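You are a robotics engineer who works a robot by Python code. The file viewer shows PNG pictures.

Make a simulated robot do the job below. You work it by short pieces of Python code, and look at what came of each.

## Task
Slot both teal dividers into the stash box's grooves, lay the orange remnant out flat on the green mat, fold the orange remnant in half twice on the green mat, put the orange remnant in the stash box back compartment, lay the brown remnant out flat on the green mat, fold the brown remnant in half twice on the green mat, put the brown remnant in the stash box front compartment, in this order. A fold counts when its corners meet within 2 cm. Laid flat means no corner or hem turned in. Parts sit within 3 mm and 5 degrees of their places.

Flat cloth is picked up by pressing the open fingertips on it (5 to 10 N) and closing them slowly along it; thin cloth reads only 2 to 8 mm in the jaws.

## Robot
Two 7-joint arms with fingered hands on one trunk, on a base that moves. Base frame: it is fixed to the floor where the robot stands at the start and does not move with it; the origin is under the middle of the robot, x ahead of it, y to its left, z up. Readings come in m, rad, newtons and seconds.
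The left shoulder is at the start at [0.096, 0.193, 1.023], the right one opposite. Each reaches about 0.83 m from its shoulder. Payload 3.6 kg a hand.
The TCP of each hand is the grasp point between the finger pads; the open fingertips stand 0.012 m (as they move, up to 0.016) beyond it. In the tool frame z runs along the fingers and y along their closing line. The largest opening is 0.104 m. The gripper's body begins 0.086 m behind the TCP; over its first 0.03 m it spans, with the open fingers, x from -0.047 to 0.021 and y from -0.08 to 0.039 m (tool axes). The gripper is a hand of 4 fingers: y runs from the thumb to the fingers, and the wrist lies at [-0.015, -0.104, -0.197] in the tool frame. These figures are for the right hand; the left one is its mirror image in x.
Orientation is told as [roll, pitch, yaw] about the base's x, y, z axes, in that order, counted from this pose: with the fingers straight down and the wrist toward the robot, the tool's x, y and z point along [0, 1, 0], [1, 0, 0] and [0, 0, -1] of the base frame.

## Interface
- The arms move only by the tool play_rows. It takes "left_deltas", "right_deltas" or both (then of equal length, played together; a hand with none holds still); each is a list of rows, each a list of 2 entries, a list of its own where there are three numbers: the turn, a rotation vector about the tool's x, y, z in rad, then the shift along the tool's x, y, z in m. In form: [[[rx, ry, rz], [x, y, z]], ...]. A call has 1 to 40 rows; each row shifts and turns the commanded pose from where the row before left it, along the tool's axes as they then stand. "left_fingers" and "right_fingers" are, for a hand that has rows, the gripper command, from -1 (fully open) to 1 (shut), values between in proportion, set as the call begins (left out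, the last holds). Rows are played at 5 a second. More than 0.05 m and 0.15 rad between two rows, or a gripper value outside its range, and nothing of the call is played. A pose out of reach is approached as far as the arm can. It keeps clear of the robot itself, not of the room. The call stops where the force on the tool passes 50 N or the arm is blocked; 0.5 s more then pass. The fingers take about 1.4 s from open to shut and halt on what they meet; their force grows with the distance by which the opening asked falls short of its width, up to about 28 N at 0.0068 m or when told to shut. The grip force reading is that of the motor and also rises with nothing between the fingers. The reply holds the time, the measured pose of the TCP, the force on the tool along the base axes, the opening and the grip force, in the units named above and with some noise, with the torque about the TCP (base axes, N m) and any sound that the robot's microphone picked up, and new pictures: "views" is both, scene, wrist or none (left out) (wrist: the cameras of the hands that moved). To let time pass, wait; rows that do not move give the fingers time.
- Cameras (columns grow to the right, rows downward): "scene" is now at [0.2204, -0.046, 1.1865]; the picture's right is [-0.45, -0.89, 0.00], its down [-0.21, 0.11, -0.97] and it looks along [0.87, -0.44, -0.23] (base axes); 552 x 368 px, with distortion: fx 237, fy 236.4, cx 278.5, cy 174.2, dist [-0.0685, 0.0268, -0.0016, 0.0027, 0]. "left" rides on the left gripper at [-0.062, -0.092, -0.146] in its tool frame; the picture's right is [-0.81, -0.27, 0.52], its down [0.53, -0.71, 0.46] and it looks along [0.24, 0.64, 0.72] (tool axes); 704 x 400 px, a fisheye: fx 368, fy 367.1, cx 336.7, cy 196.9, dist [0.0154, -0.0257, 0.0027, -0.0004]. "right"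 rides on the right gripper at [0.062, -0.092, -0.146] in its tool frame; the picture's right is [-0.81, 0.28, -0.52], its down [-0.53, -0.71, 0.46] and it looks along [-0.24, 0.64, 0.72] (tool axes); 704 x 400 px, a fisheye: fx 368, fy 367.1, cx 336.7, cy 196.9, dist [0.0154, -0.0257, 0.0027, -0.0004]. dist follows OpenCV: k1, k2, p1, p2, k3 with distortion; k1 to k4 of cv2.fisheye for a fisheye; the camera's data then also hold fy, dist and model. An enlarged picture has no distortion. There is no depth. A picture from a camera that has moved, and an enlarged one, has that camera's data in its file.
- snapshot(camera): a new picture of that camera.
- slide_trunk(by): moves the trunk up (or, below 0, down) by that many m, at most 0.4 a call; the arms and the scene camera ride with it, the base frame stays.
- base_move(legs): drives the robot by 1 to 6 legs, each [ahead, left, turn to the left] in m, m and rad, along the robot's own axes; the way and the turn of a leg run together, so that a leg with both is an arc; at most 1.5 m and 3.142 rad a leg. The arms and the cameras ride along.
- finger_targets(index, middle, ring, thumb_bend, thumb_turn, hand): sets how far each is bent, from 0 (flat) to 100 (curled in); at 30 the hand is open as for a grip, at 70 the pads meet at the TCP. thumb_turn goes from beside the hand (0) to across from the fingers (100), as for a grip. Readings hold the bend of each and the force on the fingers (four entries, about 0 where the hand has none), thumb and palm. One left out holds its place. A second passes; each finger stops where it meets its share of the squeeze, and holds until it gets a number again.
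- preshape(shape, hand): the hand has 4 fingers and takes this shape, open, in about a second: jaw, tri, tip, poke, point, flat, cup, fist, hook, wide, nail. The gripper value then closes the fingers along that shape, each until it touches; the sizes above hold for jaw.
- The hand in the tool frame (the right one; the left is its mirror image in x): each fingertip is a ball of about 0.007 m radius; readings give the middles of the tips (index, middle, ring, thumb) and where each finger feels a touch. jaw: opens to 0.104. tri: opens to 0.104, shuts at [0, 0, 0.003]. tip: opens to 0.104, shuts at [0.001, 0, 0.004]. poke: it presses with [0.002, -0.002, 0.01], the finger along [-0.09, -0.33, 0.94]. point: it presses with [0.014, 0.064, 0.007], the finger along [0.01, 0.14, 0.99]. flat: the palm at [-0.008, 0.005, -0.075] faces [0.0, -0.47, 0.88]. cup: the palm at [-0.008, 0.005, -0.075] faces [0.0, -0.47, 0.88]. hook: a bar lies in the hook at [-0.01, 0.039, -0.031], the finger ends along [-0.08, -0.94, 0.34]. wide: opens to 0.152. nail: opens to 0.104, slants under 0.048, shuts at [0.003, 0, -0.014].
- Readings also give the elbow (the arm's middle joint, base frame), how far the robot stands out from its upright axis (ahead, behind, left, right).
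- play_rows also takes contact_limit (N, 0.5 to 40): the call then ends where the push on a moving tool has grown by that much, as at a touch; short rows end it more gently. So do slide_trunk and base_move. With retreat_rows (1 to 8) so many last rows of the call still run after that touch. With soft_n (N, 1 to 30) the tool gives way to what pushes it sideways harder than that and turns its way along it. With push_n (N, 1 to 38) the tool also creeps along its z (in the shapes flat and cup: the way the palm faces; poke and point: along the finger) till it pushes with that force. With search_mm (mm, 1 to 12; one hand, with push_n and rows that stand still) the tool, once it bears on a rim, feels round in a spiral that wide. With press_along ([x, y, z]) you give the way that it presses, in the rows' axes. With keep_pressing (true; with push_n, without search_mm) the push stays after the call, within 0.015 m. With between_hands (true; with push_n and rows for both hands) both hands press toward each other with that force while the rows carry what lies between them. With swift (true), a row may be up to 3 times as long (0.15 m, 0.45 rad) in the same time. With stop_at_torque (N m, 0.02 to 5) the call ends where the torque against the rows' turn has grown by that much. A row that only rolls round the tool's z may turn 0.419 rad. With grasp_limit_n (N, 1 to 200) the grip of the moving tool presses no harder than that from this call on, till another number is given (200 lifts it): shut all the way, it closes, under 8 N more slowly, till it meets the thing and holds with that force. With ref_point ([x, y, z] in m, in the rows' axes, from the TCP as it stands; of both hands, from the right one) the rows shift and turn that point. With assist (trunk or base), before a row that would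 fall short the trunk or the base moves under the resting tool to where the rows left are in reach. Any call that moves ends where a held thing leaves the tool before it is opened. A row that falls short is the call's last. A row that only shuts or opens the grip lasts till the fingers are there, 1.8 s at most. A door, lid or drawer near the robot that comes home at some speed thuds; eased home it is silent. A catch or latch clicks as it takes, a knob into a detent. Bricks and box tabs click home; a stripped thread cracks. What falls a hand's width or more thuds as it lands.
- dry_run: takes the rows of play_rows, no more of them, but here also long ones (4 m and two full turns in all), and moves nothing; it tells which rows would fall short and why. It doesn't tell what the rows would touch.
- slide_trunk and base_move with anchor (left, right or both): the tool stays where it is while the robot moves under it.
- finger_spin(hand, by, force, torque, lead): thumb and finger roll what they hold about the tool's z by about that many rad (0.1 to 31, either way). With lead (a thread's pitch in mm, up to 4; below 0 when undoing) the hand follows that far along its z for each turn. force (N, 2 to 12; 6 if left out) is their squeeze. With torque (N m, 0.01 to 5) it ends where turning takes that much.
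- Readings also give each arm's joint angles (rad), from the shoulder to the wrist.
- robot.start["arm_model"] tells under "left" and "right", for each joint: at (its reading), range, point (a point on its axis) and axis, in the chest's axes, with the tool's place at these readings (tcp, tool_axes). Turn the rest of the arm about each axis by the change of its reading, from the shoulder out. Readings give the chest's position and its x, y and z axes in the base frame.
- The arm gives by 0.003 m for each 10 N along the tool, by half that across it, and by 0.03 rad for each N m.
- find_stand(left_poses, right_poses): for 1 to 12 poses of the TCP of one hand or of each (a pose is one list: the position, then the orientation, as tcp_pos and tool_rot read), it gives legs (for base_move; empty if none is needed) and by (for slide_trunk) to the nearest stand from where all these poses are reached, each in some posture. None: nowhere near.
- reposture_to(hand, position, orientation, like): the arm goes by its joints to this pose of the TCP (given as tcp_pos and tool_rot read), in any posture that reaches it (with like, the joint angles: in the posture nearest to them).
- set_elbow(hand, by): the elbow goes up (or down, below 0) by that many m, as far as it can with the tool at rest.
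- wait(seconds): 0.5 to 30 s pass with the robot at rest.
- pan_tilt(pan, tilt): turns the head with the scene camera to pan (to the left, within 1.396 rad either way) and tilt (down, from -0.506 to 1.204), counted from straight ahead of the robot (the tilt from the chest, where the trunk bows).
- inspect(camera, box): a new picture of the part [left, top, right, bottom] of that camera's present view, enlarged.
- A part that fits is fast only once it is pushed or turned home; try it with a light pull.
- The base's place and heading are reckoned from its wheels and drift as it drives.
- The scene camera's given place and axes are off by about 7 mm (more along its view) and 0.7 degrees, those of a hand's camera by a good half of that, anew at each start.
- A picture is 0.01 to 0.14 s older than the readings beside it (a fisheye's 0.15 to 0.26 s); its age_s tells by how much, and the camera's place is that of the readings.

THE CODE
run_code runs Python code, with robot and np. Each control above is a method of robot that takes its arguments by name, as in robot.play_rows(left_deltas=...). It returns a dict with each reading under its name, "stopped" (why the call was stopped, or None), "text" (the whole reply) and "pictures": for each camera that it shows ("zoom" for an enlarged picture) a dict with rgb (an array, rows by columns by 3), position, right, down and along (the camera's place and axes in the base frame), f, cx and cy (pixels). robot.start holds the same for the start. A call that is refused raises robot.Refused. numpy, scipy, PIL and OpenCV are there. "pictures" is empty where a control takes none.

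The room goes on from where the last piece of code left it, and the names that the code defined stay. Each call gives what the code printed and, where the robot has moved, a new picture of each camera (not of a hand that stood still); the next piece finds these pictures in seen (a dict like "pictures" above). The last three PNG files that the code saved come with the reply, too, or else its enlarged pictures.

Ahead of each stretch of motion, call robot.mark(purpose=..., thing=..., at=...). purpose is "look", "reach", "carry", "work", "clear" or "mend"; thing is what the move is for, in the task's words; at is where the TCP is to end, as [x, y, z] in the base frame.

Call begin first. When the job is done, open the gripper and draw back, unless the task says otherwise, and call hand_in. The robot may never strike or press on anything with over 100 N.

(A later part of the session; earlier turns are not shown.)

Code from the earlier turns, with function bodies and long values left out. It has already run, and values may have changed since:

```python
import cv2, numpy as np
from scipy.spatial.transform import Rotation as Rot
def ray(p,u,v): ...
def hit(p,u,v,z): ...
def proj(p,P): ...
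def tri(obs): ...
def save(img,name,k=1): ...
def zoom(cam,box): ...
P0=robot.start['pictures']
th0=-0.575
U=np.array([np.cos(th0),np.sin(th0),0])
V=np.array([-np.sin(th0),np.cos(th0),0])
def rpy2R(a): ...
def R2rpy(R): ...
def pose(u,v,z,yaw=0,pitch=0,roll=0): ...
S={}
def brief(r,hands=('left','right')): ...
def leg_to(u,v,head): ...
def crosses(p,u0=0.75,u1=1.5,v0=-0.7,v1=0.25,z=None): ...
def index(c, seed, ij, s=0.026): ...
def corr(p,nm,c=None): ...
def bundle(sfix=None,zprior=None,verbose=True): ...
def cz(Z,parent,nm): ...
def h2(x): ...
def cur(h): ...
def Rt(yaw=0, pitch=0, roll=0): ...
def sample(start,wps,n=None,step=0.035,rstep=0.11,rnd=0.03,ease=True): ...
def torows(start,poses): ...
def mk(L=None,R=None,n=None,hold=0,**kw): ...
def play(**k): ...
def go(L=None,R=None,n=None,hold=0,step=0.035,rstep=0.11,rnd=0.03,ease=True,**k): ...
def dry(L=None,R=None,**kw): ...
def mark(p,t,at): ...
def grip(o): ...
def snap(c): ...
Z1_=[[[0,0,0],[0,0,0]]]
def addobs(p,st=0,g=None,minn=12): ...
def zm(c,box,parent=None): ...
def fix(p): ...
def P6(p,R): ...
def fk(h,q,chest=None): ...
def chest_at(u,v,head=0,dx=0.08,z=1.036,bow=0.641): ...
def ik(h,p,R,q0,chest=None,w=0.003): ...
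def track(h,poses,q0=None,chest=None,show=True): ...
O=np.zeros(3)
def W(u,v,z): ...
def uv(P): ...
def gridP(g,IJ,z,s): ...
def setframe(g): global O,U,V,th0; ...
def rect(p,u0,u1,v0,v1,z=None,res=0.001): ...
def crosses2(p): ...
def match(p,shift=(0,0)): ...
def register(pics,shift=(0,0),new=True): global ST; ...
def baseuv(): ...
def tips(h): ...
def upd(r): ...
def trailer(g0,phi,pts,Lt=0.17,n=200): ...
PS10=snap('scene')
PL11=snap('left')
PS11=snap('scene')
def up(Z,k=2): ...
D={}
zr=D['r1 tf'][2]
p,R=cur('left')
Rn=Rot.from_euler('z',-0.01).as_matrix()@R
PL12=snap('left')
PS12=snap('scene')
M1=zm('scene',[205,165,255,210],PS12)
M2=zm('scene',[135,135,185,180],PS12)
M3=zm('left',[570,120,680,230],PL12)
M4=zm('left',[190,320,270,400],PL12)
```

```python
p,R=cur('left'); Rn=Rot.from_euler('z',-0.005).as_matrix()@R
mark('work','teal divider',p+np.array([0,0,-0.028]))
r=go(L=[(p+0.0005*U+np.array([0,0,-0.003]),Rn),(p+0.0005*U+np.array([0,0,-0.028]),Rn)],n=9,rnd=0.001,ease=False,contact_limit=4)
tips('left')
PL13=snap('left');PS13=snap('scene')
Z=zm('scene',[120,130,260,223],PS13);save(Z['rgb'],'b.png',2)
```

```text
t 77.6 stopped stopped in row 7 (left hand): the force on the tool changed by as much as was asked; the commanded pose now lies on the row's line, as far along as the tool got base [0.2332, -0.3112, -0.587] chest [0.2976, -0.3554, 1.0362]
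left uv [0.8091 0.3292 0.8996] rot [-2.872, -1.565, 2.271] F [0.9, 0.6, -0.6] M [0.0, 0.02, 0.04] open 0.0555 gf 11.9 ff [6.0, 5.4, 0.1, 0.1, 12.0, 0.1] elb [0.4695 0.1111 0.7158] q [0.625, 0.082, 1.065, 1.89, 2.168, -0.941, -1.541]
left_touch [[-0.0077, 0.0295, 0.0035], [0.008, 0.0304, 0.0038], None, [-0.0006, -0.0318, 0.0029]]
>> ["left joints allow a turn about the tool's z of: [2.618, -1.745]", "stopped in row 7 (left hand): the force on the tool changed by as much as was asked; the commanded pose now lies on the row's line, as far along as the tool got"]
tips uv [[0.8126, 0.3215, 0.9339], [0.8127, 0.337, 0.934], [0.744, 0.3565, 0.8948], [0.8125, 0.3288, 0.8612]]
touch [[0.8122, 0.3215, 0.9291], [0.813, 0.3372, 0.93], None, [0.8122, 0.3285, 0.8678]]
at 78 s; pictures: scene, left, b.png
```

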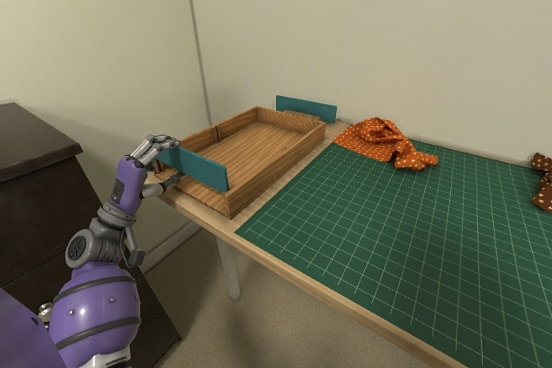

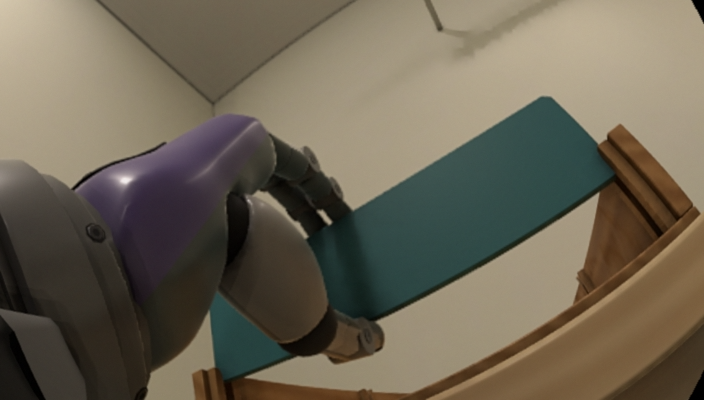

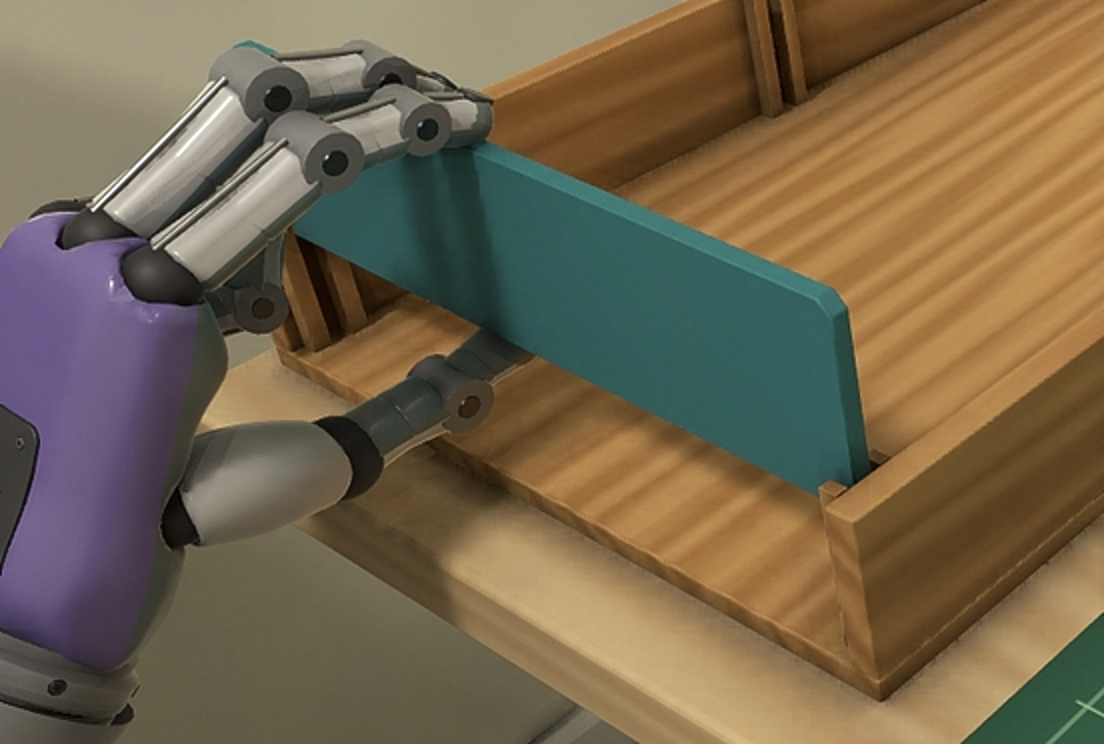

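```python
p,R=cur('left')
r=go(L=[(p+np.array([0,0,-0.013]),R)],n=6,rnd=0.001,ease=False,contact_limit=8)
tips('left')
PL13=snap('left');PS13=snap('scene')
Z=zm('scene',[120,130,260,223],PS13);save(Z['rgb'],'b.png',2)
```

```text
t 79.1 stopped None base [0.2332, -0.3113, -0.587] chest [0.2976, -0.3554, 1.0362]
left uv [0.8089 0.3298 0.8883] rot [-2.888, -1.565, 2.284] F [-0.2, -0.4, -0.9] M [0.0, 0.01, -0.02] open 0.0554 gf 12.2 ff [6.0, 5.8, 0.0, 0.1, 12.3, 0.0] elb [0.4707 0.1046 0.7139] q [0.632, 0.07, 1.072, 1.855, 2.18, -0.976, -1.578]
left_touch [[-0.008, 0.0304, 0.0044], [0.0078, 0.0292, 0.0043], None, [-0.0005, -0.0321, 0.0026]]
>> ["left joints allow a turn about the tool's z of: [2.443, -1.745]"]
tips uv [[0.8124, 0.322, 0.9226], [0.8125, 0.3375, 0.9227], [0.7439, 0.3573, 0.8835], [0.8123, 0.3293, 0.8499]]
touch [[0.8129, 0.3217, 0.9187], [0.8132, 0.3375, 0.9175], None, [0.8116, 0.3291, 0.8562]]
at 79 s; pictures: scene, left, b.png
```

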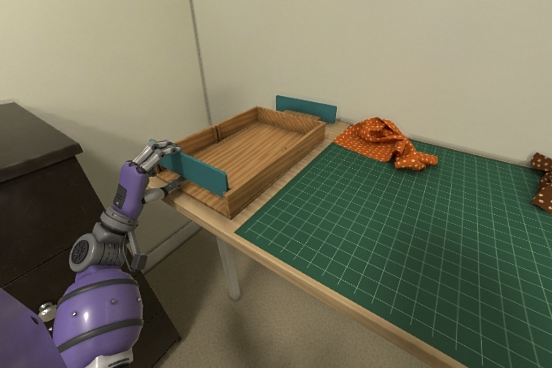

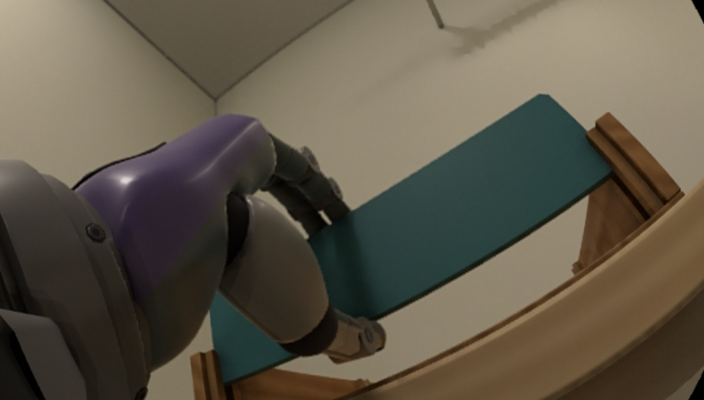

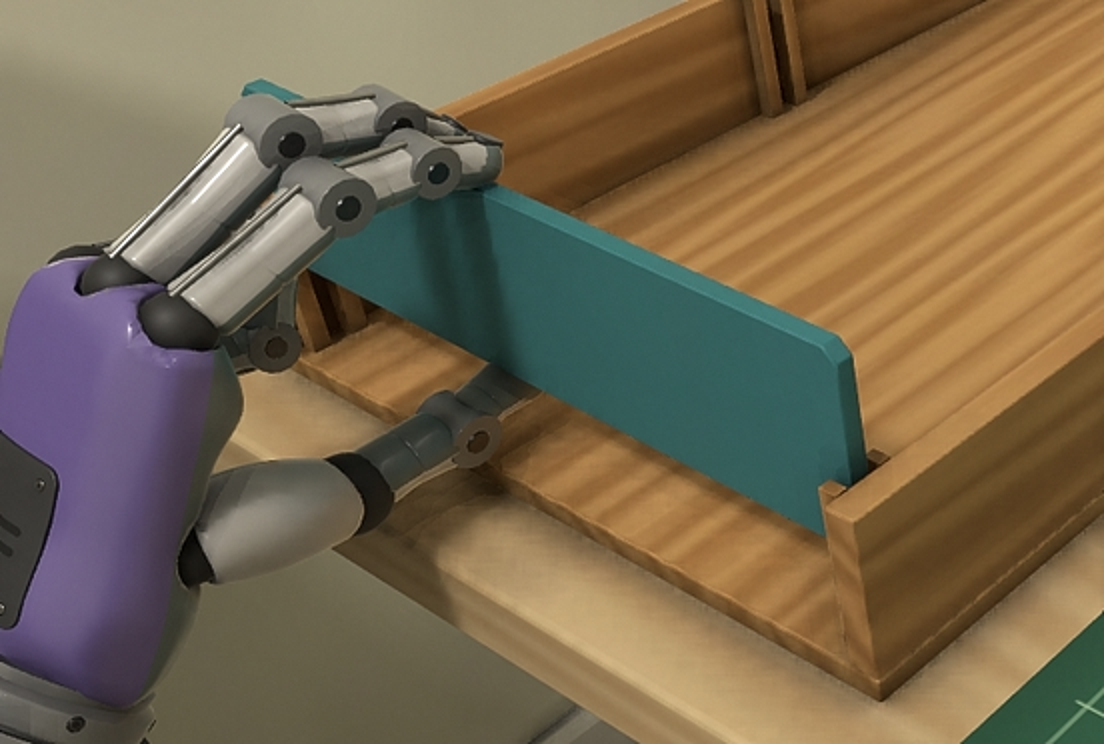

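```python
p,R=cur('left')
mark('clear','teal divider',p-0.05*U)
r=play(left_deltas=Z1_,left_fingers=grip(0.068))
r=go(L=[(p-0.025*U,R),(p-0.055*U+np.array([0,0,0.012]),R)],n=6,rnd=0.01)
PL13=snap('left');PS13=snap('scene')
Z=zm('scene',[120,130,260,223],PS13);save(Z['rgb'],'b.png',2)
```

```text
t 80.6 stopped None base [0.2332, -0.3113, -0.587] chest [0.2976, -0.3554, 1.0362]
left uv [0.8089 0.3299 0.8883] rot [-2.697, -1.565, 2.094] F [0.1, 0.4, -0.9] M [0.03, -0.01, 0.0] open 0.0693 gf 0.1 ff [0.0, 0.1, 0.0, 0.0, 0.4, 0.0] elb [0.4707 0.1046 0.7139] q [0.632, 0.07, 1.072, 1.855, 2.18, -0.976, -1.578]
left_touch [None, None, None, [0.0004, -0.0369, 0.0034]]
>> ["left joints allow a turn about the tool's z of: [2.443, -1.745]"]
t 82.3 stopped None base [0.2332, -0.3113, -0.587] chest [0.2975, -0.3554, 1.0362]
left uv [0.7539 0.3286 0.8996] rot [-2.54, -1.566, 1.939] F [-0.4, 1.0, 0.3] M [0.03, -0.01, -0.01] open 0.0673 gf 0.2 ff [0.1, 0.0, 0.0, 0.0, 0.0, 0.0] elb [0.4361 0.0971 0.7152] q [0.529, 0.04, 1.175, 1.963, 2.241, -1.005, -1.492]
>> ["left joints allow a turn about the tool's z of: [2.443, -1.396]"]
at 82 s; pictures: scene, left, b.png
```

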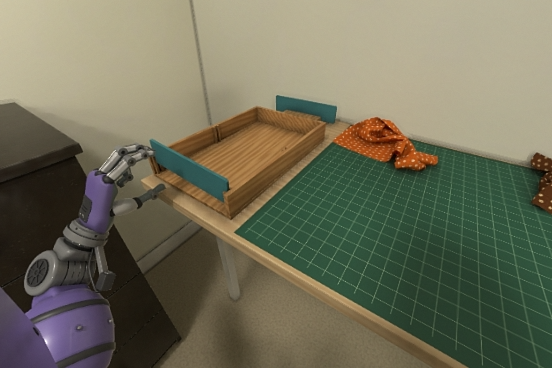

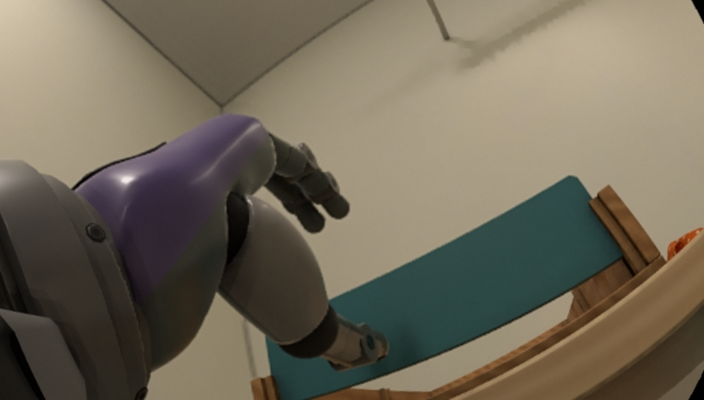

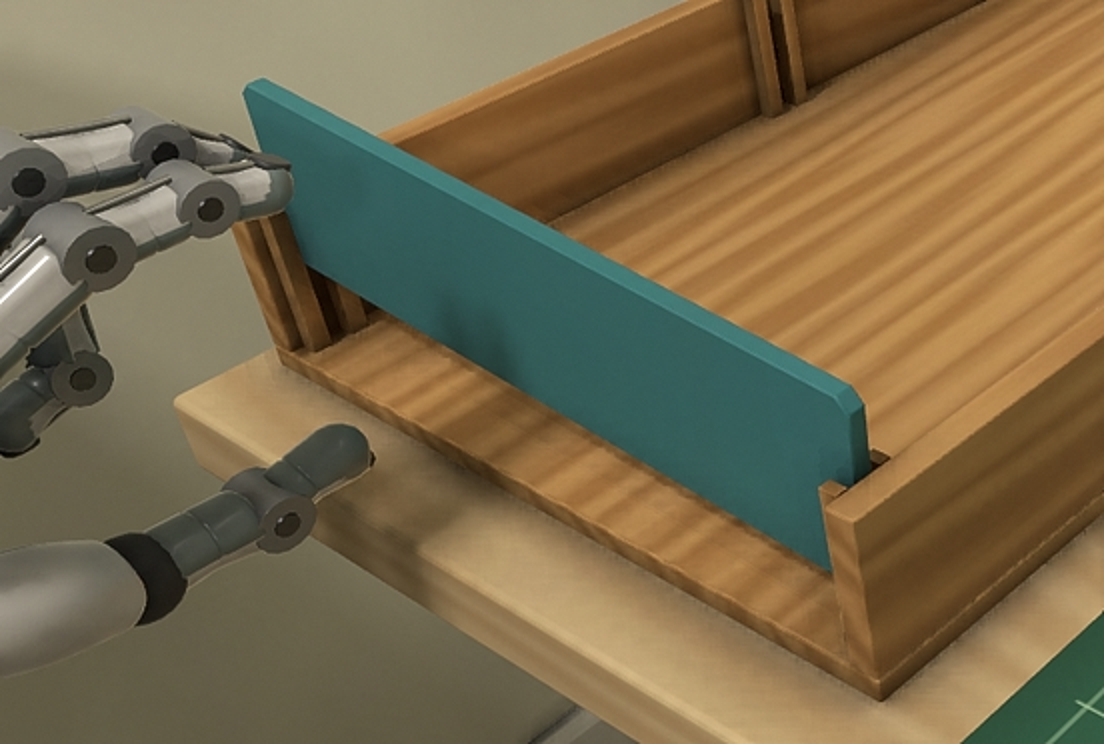

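```python
def hitu(p,x,y,u):
    o,d=ray(p,x,y); t=(u-(o-O)@U)/(d@U); return uv(o+t*d)
print(hitu(Z,h2(248),h2(86),0.8085),hitu(Z,h2(838),h2(398),0.806))
mark('reach','teal divider',W(0.785,0.34,0.93))
RD=Rt(-0.01)
wp=[(W(0.765,0.33,0.97),Rt(0,1.35)),(W(0.80,0.335,0.975),Rt(0,0.7)),(W(0.7855,0.34,0.94),RD)]
dry(L=wp,step=0.035,rstep=0.11)
r=go(L=wp,step=0.035,rstep=0.11,rnd=0.02,left_fingers=grip(0.036))
tips('left')
PL14=snap('left');PS14=snap('scene')
Z=zm('scene',[120,110,260,203],PS14);save(Z['rgb'],'b.png',2)
```

```text
[0.8085 0.4213 0.9171] [0.806  0.188  0.9021]
every row is in reach
left fingertips at the last pose, as now bent (base frame): [[0.871, -0.173, 0.936], [0.881, -0.159, 0.936], [0.85, -0.12, 0.995], [0.807, -0.121, 0.937]]
t 86.4 stopped None base [0.2332, -0.3113, -0.587] chest [0.2974, -0.3554, 1.0368]
left uv [0.7845 0.3404 0.9413] rot [0.006, -0.004, -0.585] F [0.1, 0.3, 0.2] M [-0.04, -0.03, 0.0] open 0.0354 gf 0.1 ff [0.0, 0.1, 0.0, 0.0, 0.1, 0.1] elb [0.4275 0.3687 0.9989] q [-0.312, 1.33, 1.466, 1.95, 1.522, -1.443, 0.138]
>> ["left joints allow a turn about the tool's z of: [1.745, -1.222]"]
tips uv [[0.8089, 0.3312, 0.9372], [0.8092, 0.3482, 0.9375], [0.7775, 0.3654, 0.9966], [0.76, 0.3402, 0.9388]]
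at 86 s; pictures: scene, left, b.png
```

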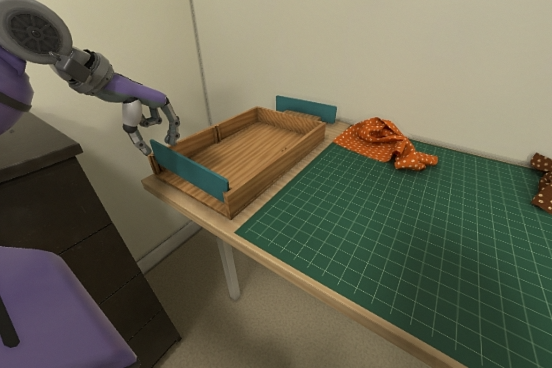

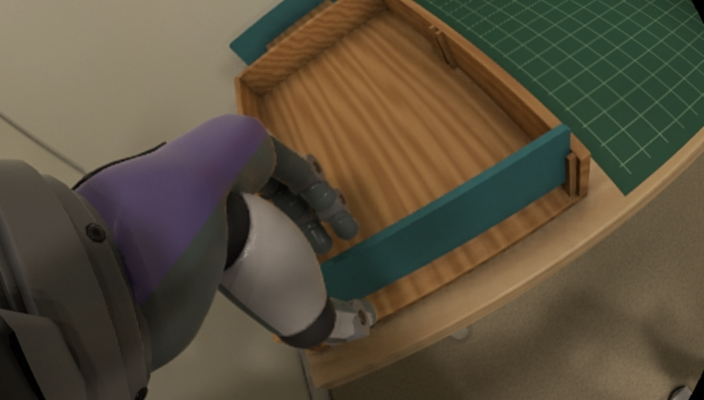

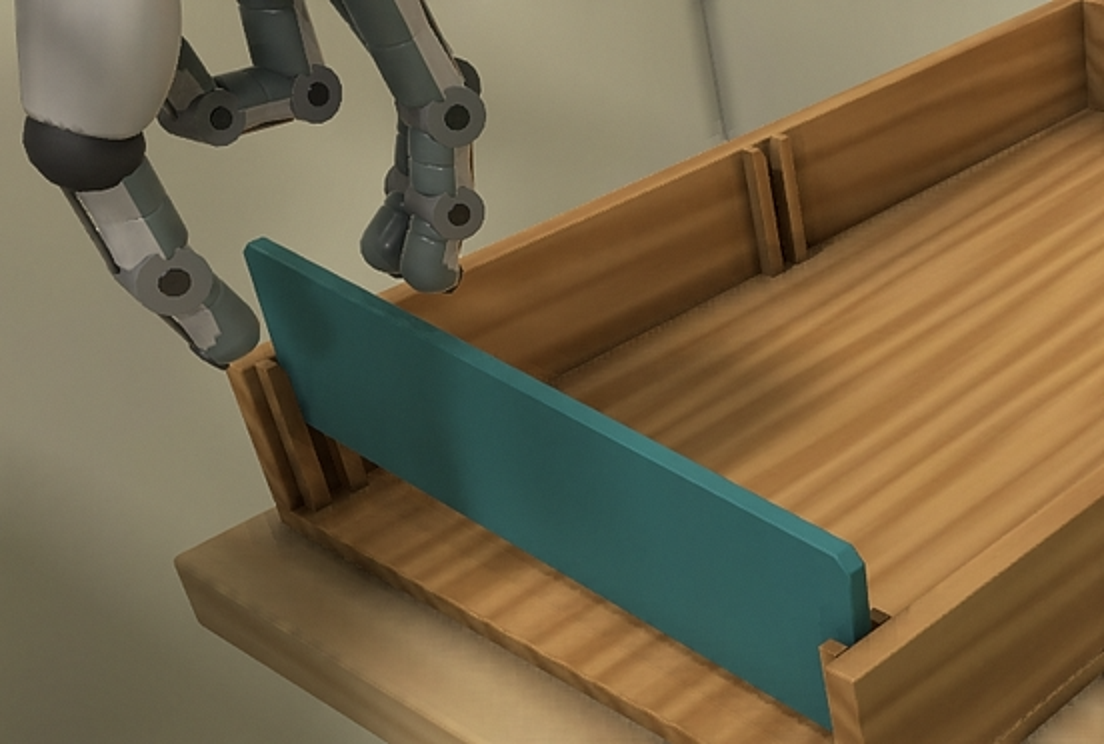

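```python
mark('work','teal divider',W(0.7857,0.34,0.897))
r=go(L=[(W(0.7857,0.34,0.93),RD),(W(0.7857,0.34,0.892),RD)],n=10,rnd=0.002,ease=False,contact_limit=10)
tips('left')
PL14=snap('left');PS14=snap('scene')
Z=zm('scene',[120,130,260,223],PS14);save(Z['rgb'],'b.png',2)
```

```text
t 89.0 stopped stopped in row 10 (left hand): the force on the tool changed by as much as was asked; the commanded pose now lies on the row's line, as far along as the tool got base [0.2332, -0.3113, -0.587] chest [0.2971, -0.3554, 1.0367]
left uv [0.7868 0.34   0.9019] rot [-0.004, -0.005, -0.581] F [0.1, -0.7, 0.7] M [0.04, -0.05, 0.0] open 0.0374 gf 0.1 ff [0.1, 1.0, 0.1, 0.1, 0.0, 0.0] elb [0.4153 0.3655 0.9833] q [-0.333, 1.278, 1.368, 1.981, 1.484, -1.332, 0.129]
left_touch [None, [0.0133, 0.0247, 0.0125], None, None]
>> ["left joints allow a turn about the tool's z of: [2.967, -1.396]", "stopped in row 10 (left hand): the force on the tool changed by as much as was asked; the commanded pose now lies on the row's line, as far along as the tool got"]
tips uv [[0.813, 0.3308, 0.8979], [0.8114, 0.3478, 0.8981], [0.7797, 0.3655, 0.957], [0.7608, 0.3399, 0.8987]]
touch [None, [0.8116, 0.3531, 0.8895], None, None]
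at 89 s; pictures: scene, left, b.png
```

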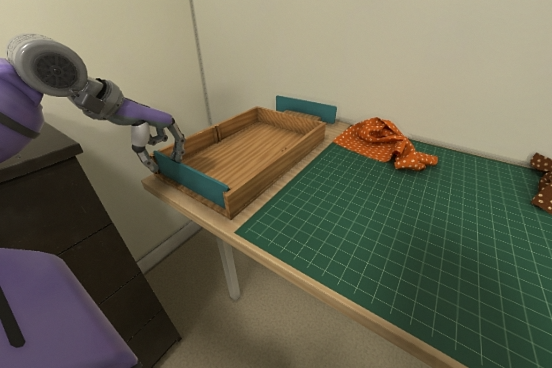

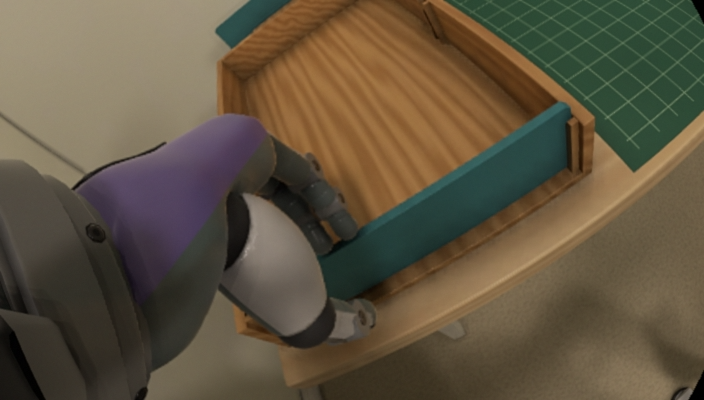

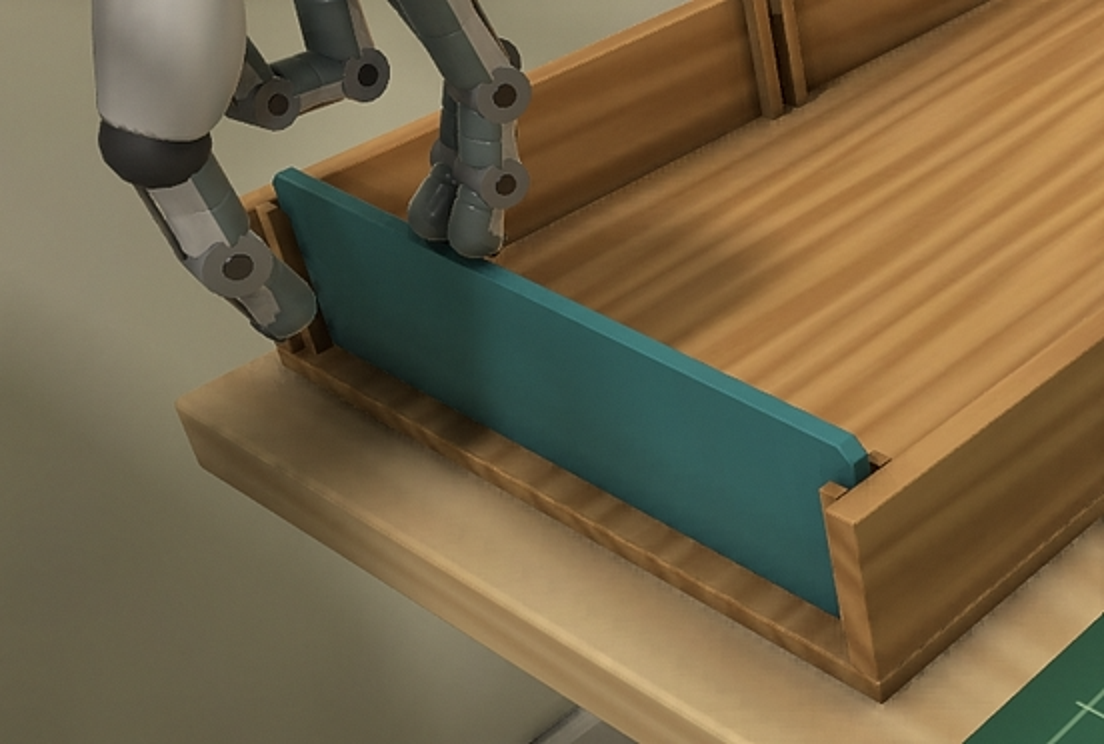

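```python
print(hitu(Z,h2(277),h2(177),0.8085),hitu(Z,h2(838),h2(447),0.806))
mark('reach','teal divider',W(1.33,0.306,0.868))
r=go(L=[(W(0.79,0.34,0.95),RD),(W(1.03,0.255,0.975),RD)],step=0.04,left_fingers=grip(0.03))
lg=leg_to(0.60,-0.08,th0-0.01);print(lg)
r=upd(robot.base_move(legs=[lg]));brief(r);print(baseuv())
PS15=snap('scene');PL15=snap('left');PR15=snap('right')
register([PS15,PL15,PR15]);print(baseuv(),uv(S['left_tcp_pos']))
save(rect(PS15,0.75,1.45,-0.6,0.5),'a.png')
```

```text
[0.8085 0.4233 0.8871] [0.806  0.1909 0.8868]
t 91.5 stopped None base [0.2332, -0.3113, -0.587] chest [0.2973, -0.356, 1.0344]
left uv [1.0304 0.2525 0.9721] rot [-0.004, 0.011, -0.594] F [-0.1, -0.6, -0.9] M [-0.01, -0.01, -0.01] open 0.0303 gf 0.0 ff [0.0, 0.0, 0.1, 0.0, 0.0, 0.0] elb [0.6477 0.2956 1.1062] q [-0.464, 2.175, 1.299, 1.169, 1.651, -1.15, 0.194]
>> ["left joints allow a turn about the tool's z of: [0.698, -1.396]"]
[0.23448080803315915, 0.0537493216942549, 0.002617719265310181]
t 93.5 stopped None base [0.4541, -0.3939, -0.577] chest [0.5237, -0.4381, 1.0339]
left uv [1.2609 0.3116 0.9714] rot [-0.003, 0.007, -0.584] F [0.0, -0.5, -0.8] M [0.01, 0.02, -0.02] open 0.0303 gf 0.1 ff [0.0, 0.1, 0.0, 0.0, 0.0, 0.0] elb [0.8784 0.352  1.1027] q [-0.464, 2.173, 1.299, 1.171, 1.649, -1.147, 0.194]
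right uv [ 0.9953 -0.3559  1.0803] rot [-0.002, 0.0, -0.575] F [1.0, -0.2, -0.2] M [0.04, 0.02, 0.01] open 0.1034 gf 0.0 ff [0.1, 0.0, 0.0, 0.0, 0.1, 0.0] elb [ 0.6672 -0.5331  1.1946] q [0.96, 2.121, 0.367, 2.15, 2.009, -1.286, 0.707]
[ 0.5953 -0.0804 -0.0026]
scene 339 175 seen minus expected mm [-0.6764  3.8217] [-0.  0.] [21. 15.]
left 37 16 seen minus expected mm [-0.2832  4.5863] [0. 0.] [ 9. 11.]
right 628 261 seen minus expected mm [1.6075 3.9663] [-0.  0.] [20. 28.]
g [ 1.3581  0.128  -0.0063] rms 0.3620077482282598
[ 0.5947 -0.0817 -0.0076] [1.2623 0.307  0.9714]
at 94 s; pictures: scene, right, left, a.png
```

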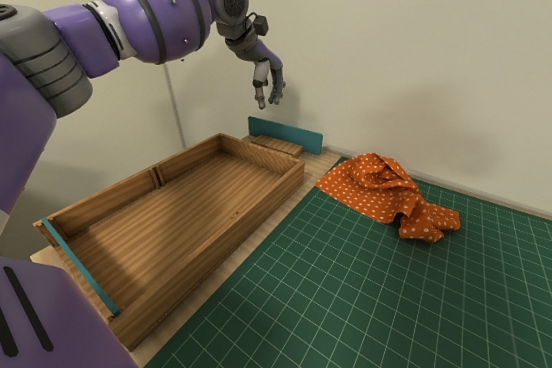

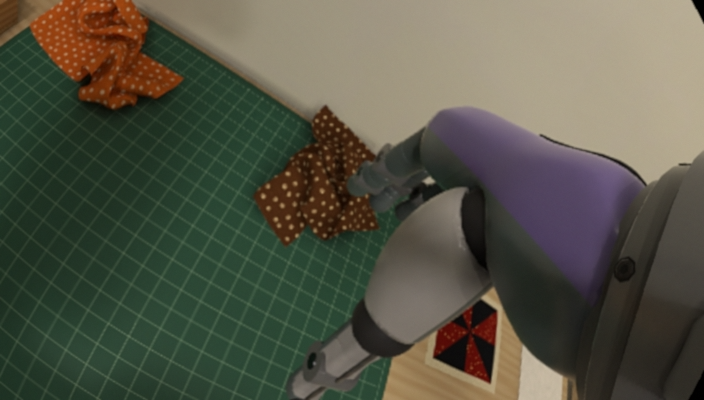

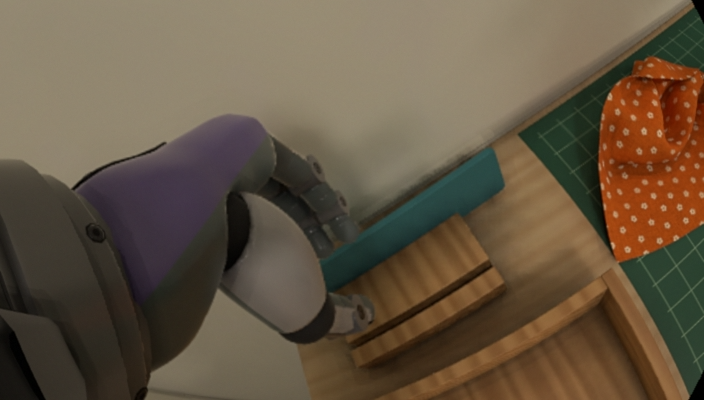

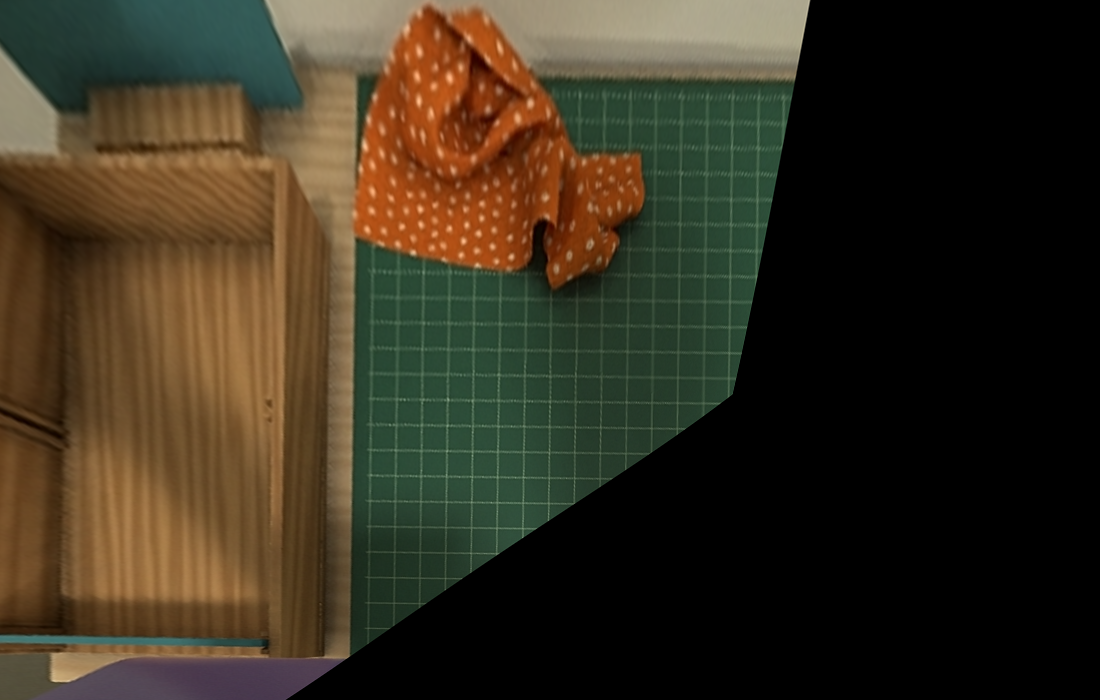

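```python
PS15=fix(PS15);PL15=fix(PL15)
M1=zm('scene',[240,105,332,166],PS15);M3=zm('left',[440,125,540,225],PL15);M2=zm('scene',[135,150,260,233],PS15)
save(up(M1),'a.png');save(up(M2),'b.png');save(M3['rgb'],'c.png')
```

```text
at 94 s; pictures: a.png, b.png, c.png
```

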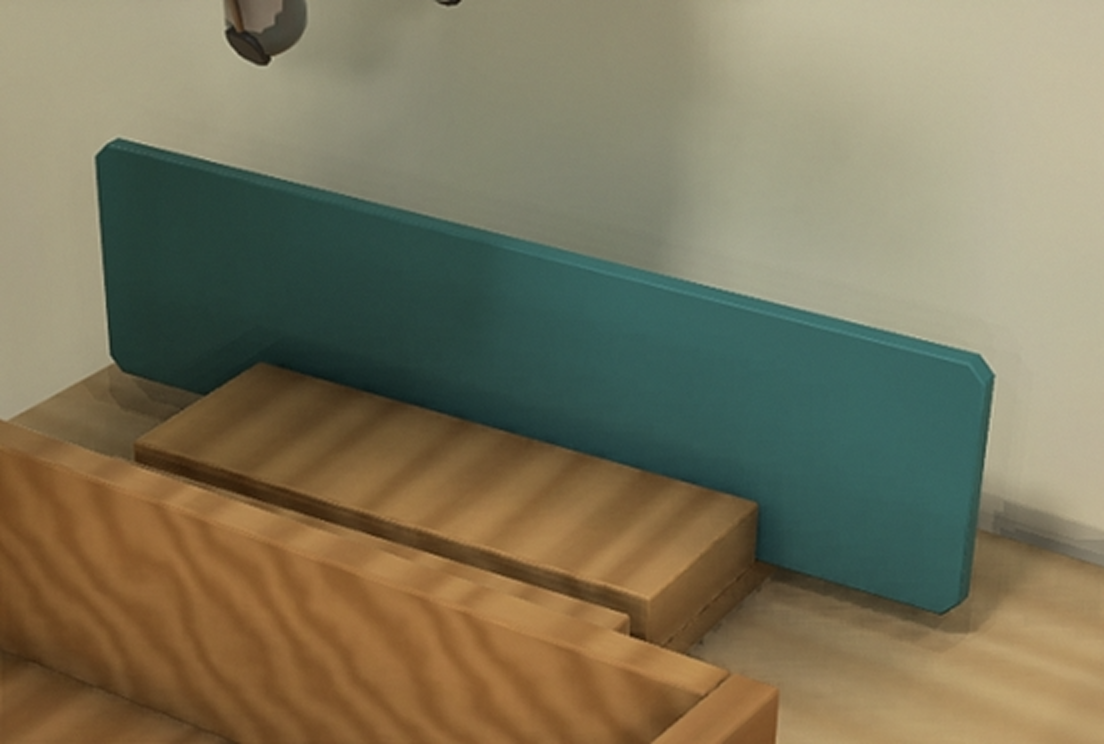

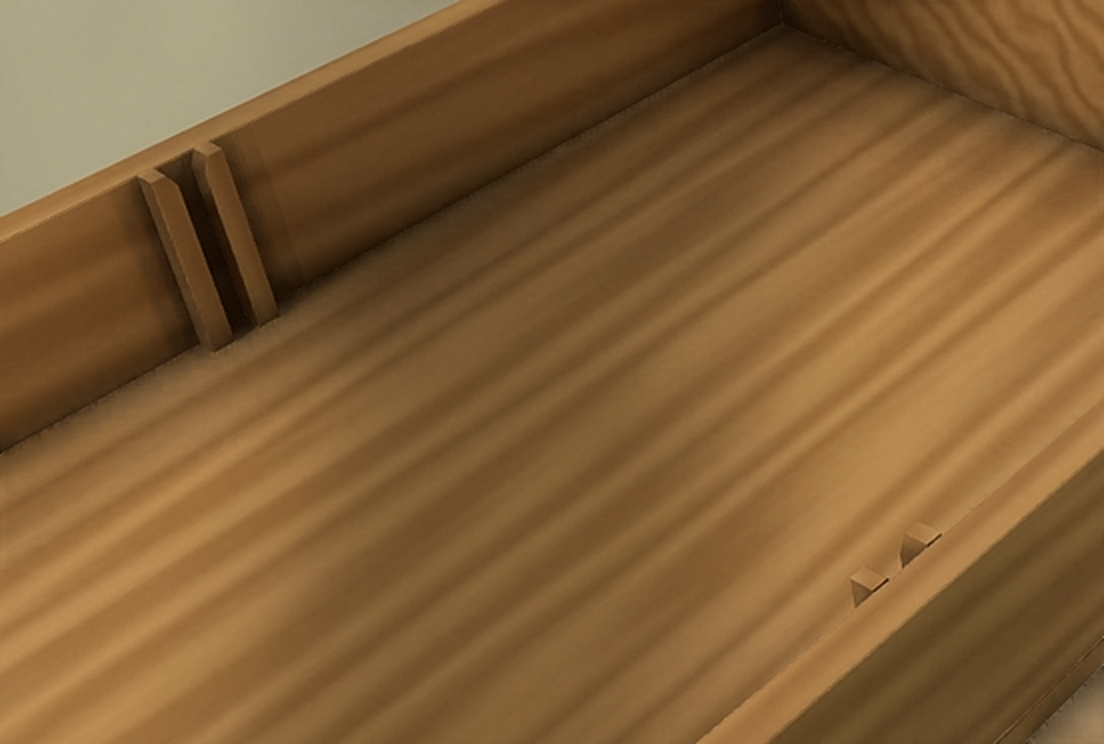

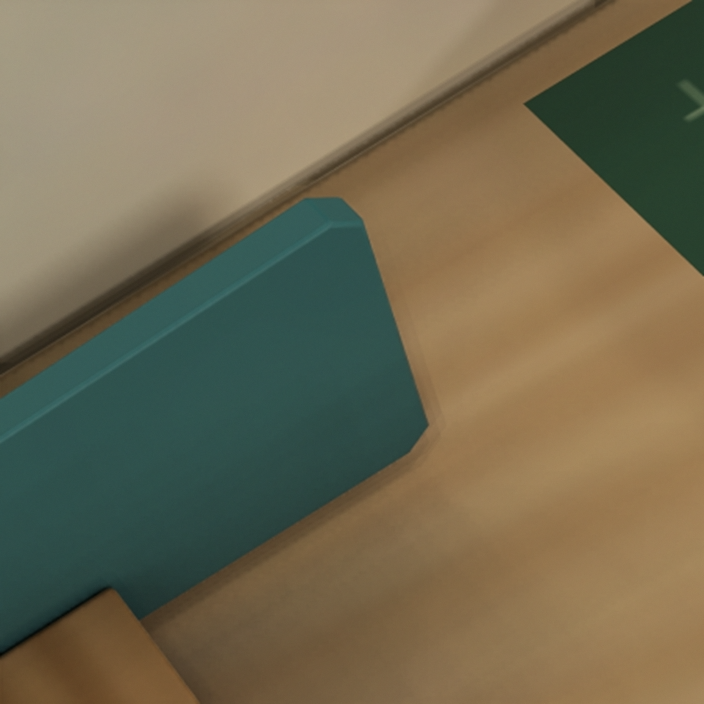

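```python
for n,a,b in [('top',(968,363),(331,222)),('bot',(944,615),(409,453)),('rack',(757,503),(112,587))]:
    X,e=tri([(M1,h2(a[0]),h2(a[1])),(M3,*b)]);print(n,uv(X),e);D[n]=uv(X)
zt=D['top'][2]
cR=uv(hit(M1,h2(968),h2(363),zt));cL=uv(hit(M1,h2(107),h2(145),zt));print(cR,cL)
for n,a in [('L r1 tb',(165,176)),('L r2 tf',(207,155)),('R r1 tb',(865,566)),('R r2 tf',(904,536))]: print(n,uv(hit(M2,h2(a[0]),h2(a[1]),zt-0.009)))
cD=(cR+cL)/2+(D['top']-cR)*0.5;print(cD)
RD=Rt(-0.011)
dry(L=[(W(cD[0]+0.0045,cD[1],0.93),RD),(W(cD[0]+0.0045,cD[1],0.866),RD),(W(cD[0]+0.0045,cD[1],0.95),RD),(W(1.005,0.305,0.95),RD),(W(1.005,0.305,0.865),RD)])
track('left',[(W(1.2,0.305,0.95),RD),(W(1.1,0.305,0.95),RD),(W(1.005,0.305,0.95),RD),(W(1.005,0.305,0.865),RD)])
```

```text
top [1.3296 0.192  0.8882] [0.0002, 0.0002]
bot [1.33   0.1915 0.8259] [0.0007, 0.0007]
rack [1.3266 0.2384 0.842 ] [0.0002, 0.0002]
[1.3299 0.192  0.8882] [1.3236 0.4245 0.8882]
L r1 tb [0.9996 0.4182 0.8792]
L r2 tf [1.0107 0.4182 0.8792]
R r1 tb [0.9962 0.1877 0.8792]
R r2 tf [1.0063 0.1871 0.8792]
[1.3266 0.3082 0.8882]
every row is in reach
left fingertips at the last pose, as now bent (base frame): [[1.023, -0.308, 0.861], [1.032, -0.293, 0.862], [1.016, -0.264, 0.92], [0.989, -0.276, 0.862]]
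[1.2   0.305 0.95 ] err 0.0001 elbow [0.822 0.391 1.084] [-0.41  1.94  1.28  1.55  1.53 -1.17  0.36]
[1.1   0.305 0.95 ] err 0.0000 elbow [0.743 0.42  1.046] [-0.32  1.65  1.35  1.94  1.47 -1.33  0.45]
[1.005 0.305 0.95 ] err 0.0000 elbow [0.674 0.423 0.999] [-0.26  1.38  1.47  2.22  1.52 -1.51  0.45]
[1.005 0.305 0.865] err 0.0000 elbow [0.641 0.416 0.976] [-0.36  1.25  1.28  2.31  1.34 -1.28  0.44]
at 94 s; pictures: scene
```

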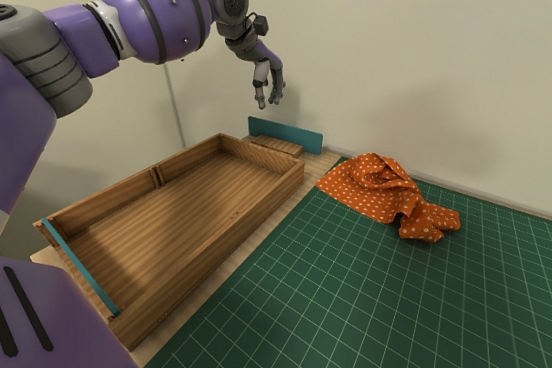

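```python
X,e=tri([(corr(P0['scene'],'scene'),143,219),(PS10,80,146)]);print('dresser corner',uv(X),e)
RD2=Rt(0.025)
mark('reach','teal divider',W(1.331,0.308,0.866))
r=go(L=[(W(1.328,0.308,0.935),RD2),(W(1.331,0.308,0.91),RD2)],step=0.025,rnd=0.012)
tips('left')
PL16=snap('left')
print(uv(hit(PL16,*proj(PL16,W(1.3296,0.192,0.8882)),0.8882)))
save(rect(PL16,1.25,1.4,0.15,0.45,z=0.8882,res=0.0003),'a.png')
Z=zm('scene',[220,50,350,170]);save(Z['rgb'],'b.png',2)
```

```text
dresser corner [0.6919 0.456  0.9471] [0.003, 0.003]
t 95.3 stopped None base [0.4546, -0.3941, -0.577] chest [0.5235, -0.4381, 1.034]
left uv [1.332  0.3096 0.9102] rot [0.004, -0.002, -0.545] F [0.1, -0.5, 0.5] M [0.03, -0.02, 0.02] open 0.0303 gf 0.2 ff [0.1, 0.0, 0.0, 0.0, 0.0, 0.0] elb [0.9397 0.2973 1.0801] q [-0.668, 2.405, 1.304, 0.766, 1.733, -1.0, 0.051]
>> ["left joints allow a turn about the tool's z of: [0.349, -0.698]"]
tips uv [[1.3539, 0.3024, 0.9055], [1.3536, 0.3192, 0.9076], [1.3243, 0.3344, 0.9655], [1.309, 0.3089, 0.9074]]
[1.3296 0.192  0.8882]
at 95 s; pictures: scene, left, a.png, b.png
```

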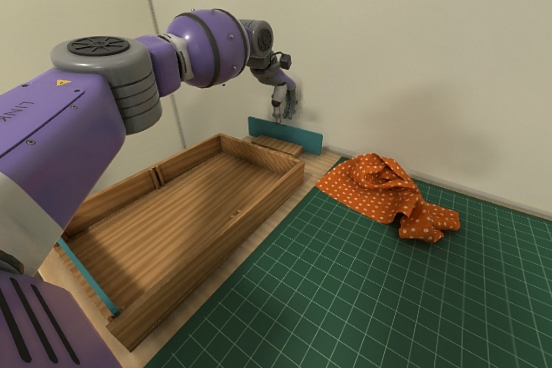

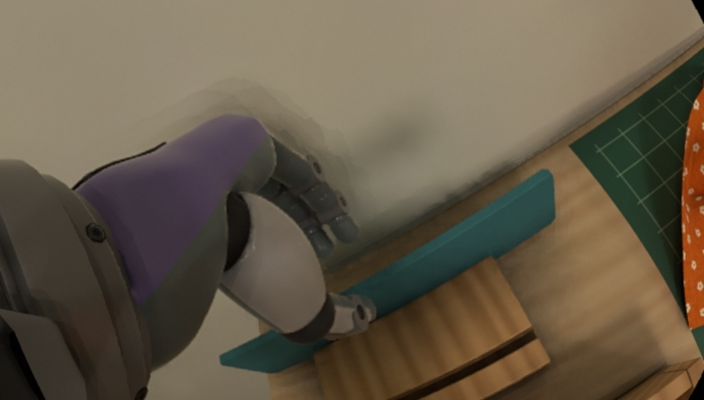

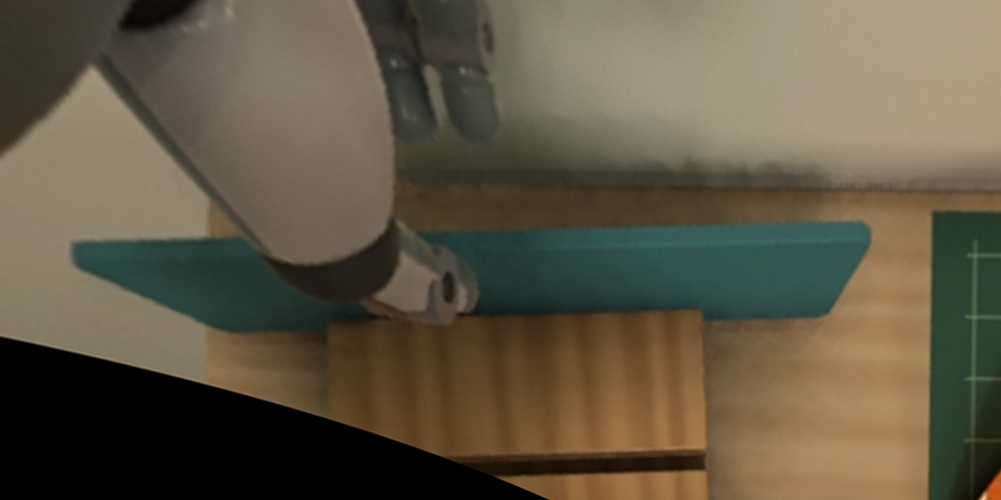

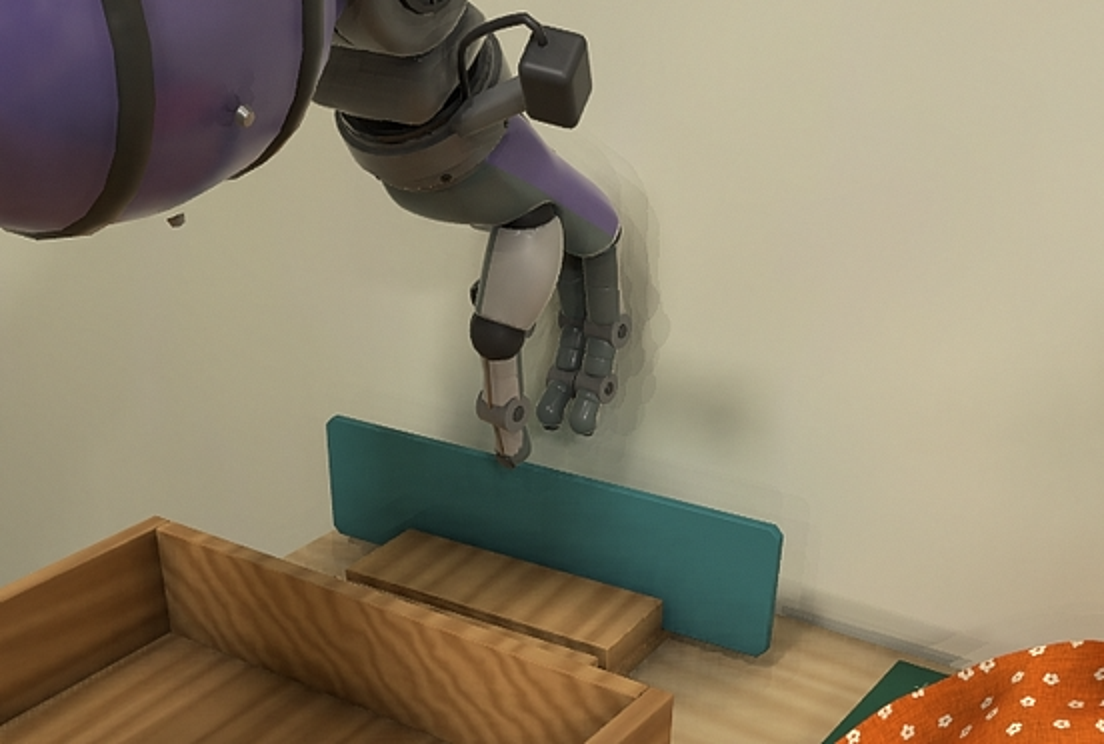

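```python
r=go(L=[(W(1.330,0.3086,0.868),Rt(0.023))],n=5)
r=play(left_deltas=Z1_,left_fingers=1,grasp_limit_n=10)
tips('left');print(S['left_fingertips'])
PL17=snap('left')
Z=zm('left',[270,190,430,350],PL17);save(Z['rgb'],'a.png')
```

```text
t 96.6 stopped None base [0.4546, -0.3941, -0.577] chest [0.5237, -0.4381, 1.034]
left uv [1.3298 0.3088 0.8673] rot [-0.003, 0.006, -0.546] F [0.5, 0.5, 0.3] M [-0.03, -0.04, 0.01] open 0.0303 gf 0.0 ff [0.1, 0.0, 0.0, 0.1, 0.0, 0.0] elb [0.9375 0.3045 1.0628] q [-0.731, 2.375, 1.285, 0.824, 1.726, -0.922, 0.086]
>> ["left joints allow a turn about the tool's z of: [0.349, -0.873]"]
t 98.7 stopped None base [0.4546, -0.3941, -0.577] chest [0.5235, -0.4382, 1.034]
left uv [1.329  0.3079 0.8676] rot [-0.003, 0.006, -0.546] F [0.0, 0.1, -0.2] M [0.02, 0.02, 0.01] open 0.0 gf 10.0 ff [5.5, 4.8, 0.1, 0.0, 10.1, 0.0] elb [0.9404 0.3061 1.0606] q [-0.73, 2.375, 1.285, 0.824, 1.726, -0.922, 0.086]
left_touch [[-0.008, 0.003, 0.0039], [0.0091, 0.0023, 0.0036], None, [-0.0004, -0.0032, 0.0037]]
>> ["left joints allow a turn about the tool's z of: [0.349, -0.873]"]
tips uv [[1.3367, 0.3004, 0.864], [1.3367, 0.3174, 0.8635], [1.3219, 0.333, 0.9283], [1.3208, 0.3076, 0.8648]]
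touch [[1.3321, 0.3, 0.8637], [1.331, 0.317, 0.864], None, [1.3258, 0.3074, 0.8639]]
[[-0.0077, 0.0076, 0.0036], [0.0093, 0.008, 0.004], [0.0251, -0.0069, -0.0607], [-0.0001, -0.0082, 0.0028]]
at 99 s; pictures: scene, left, a.png
```

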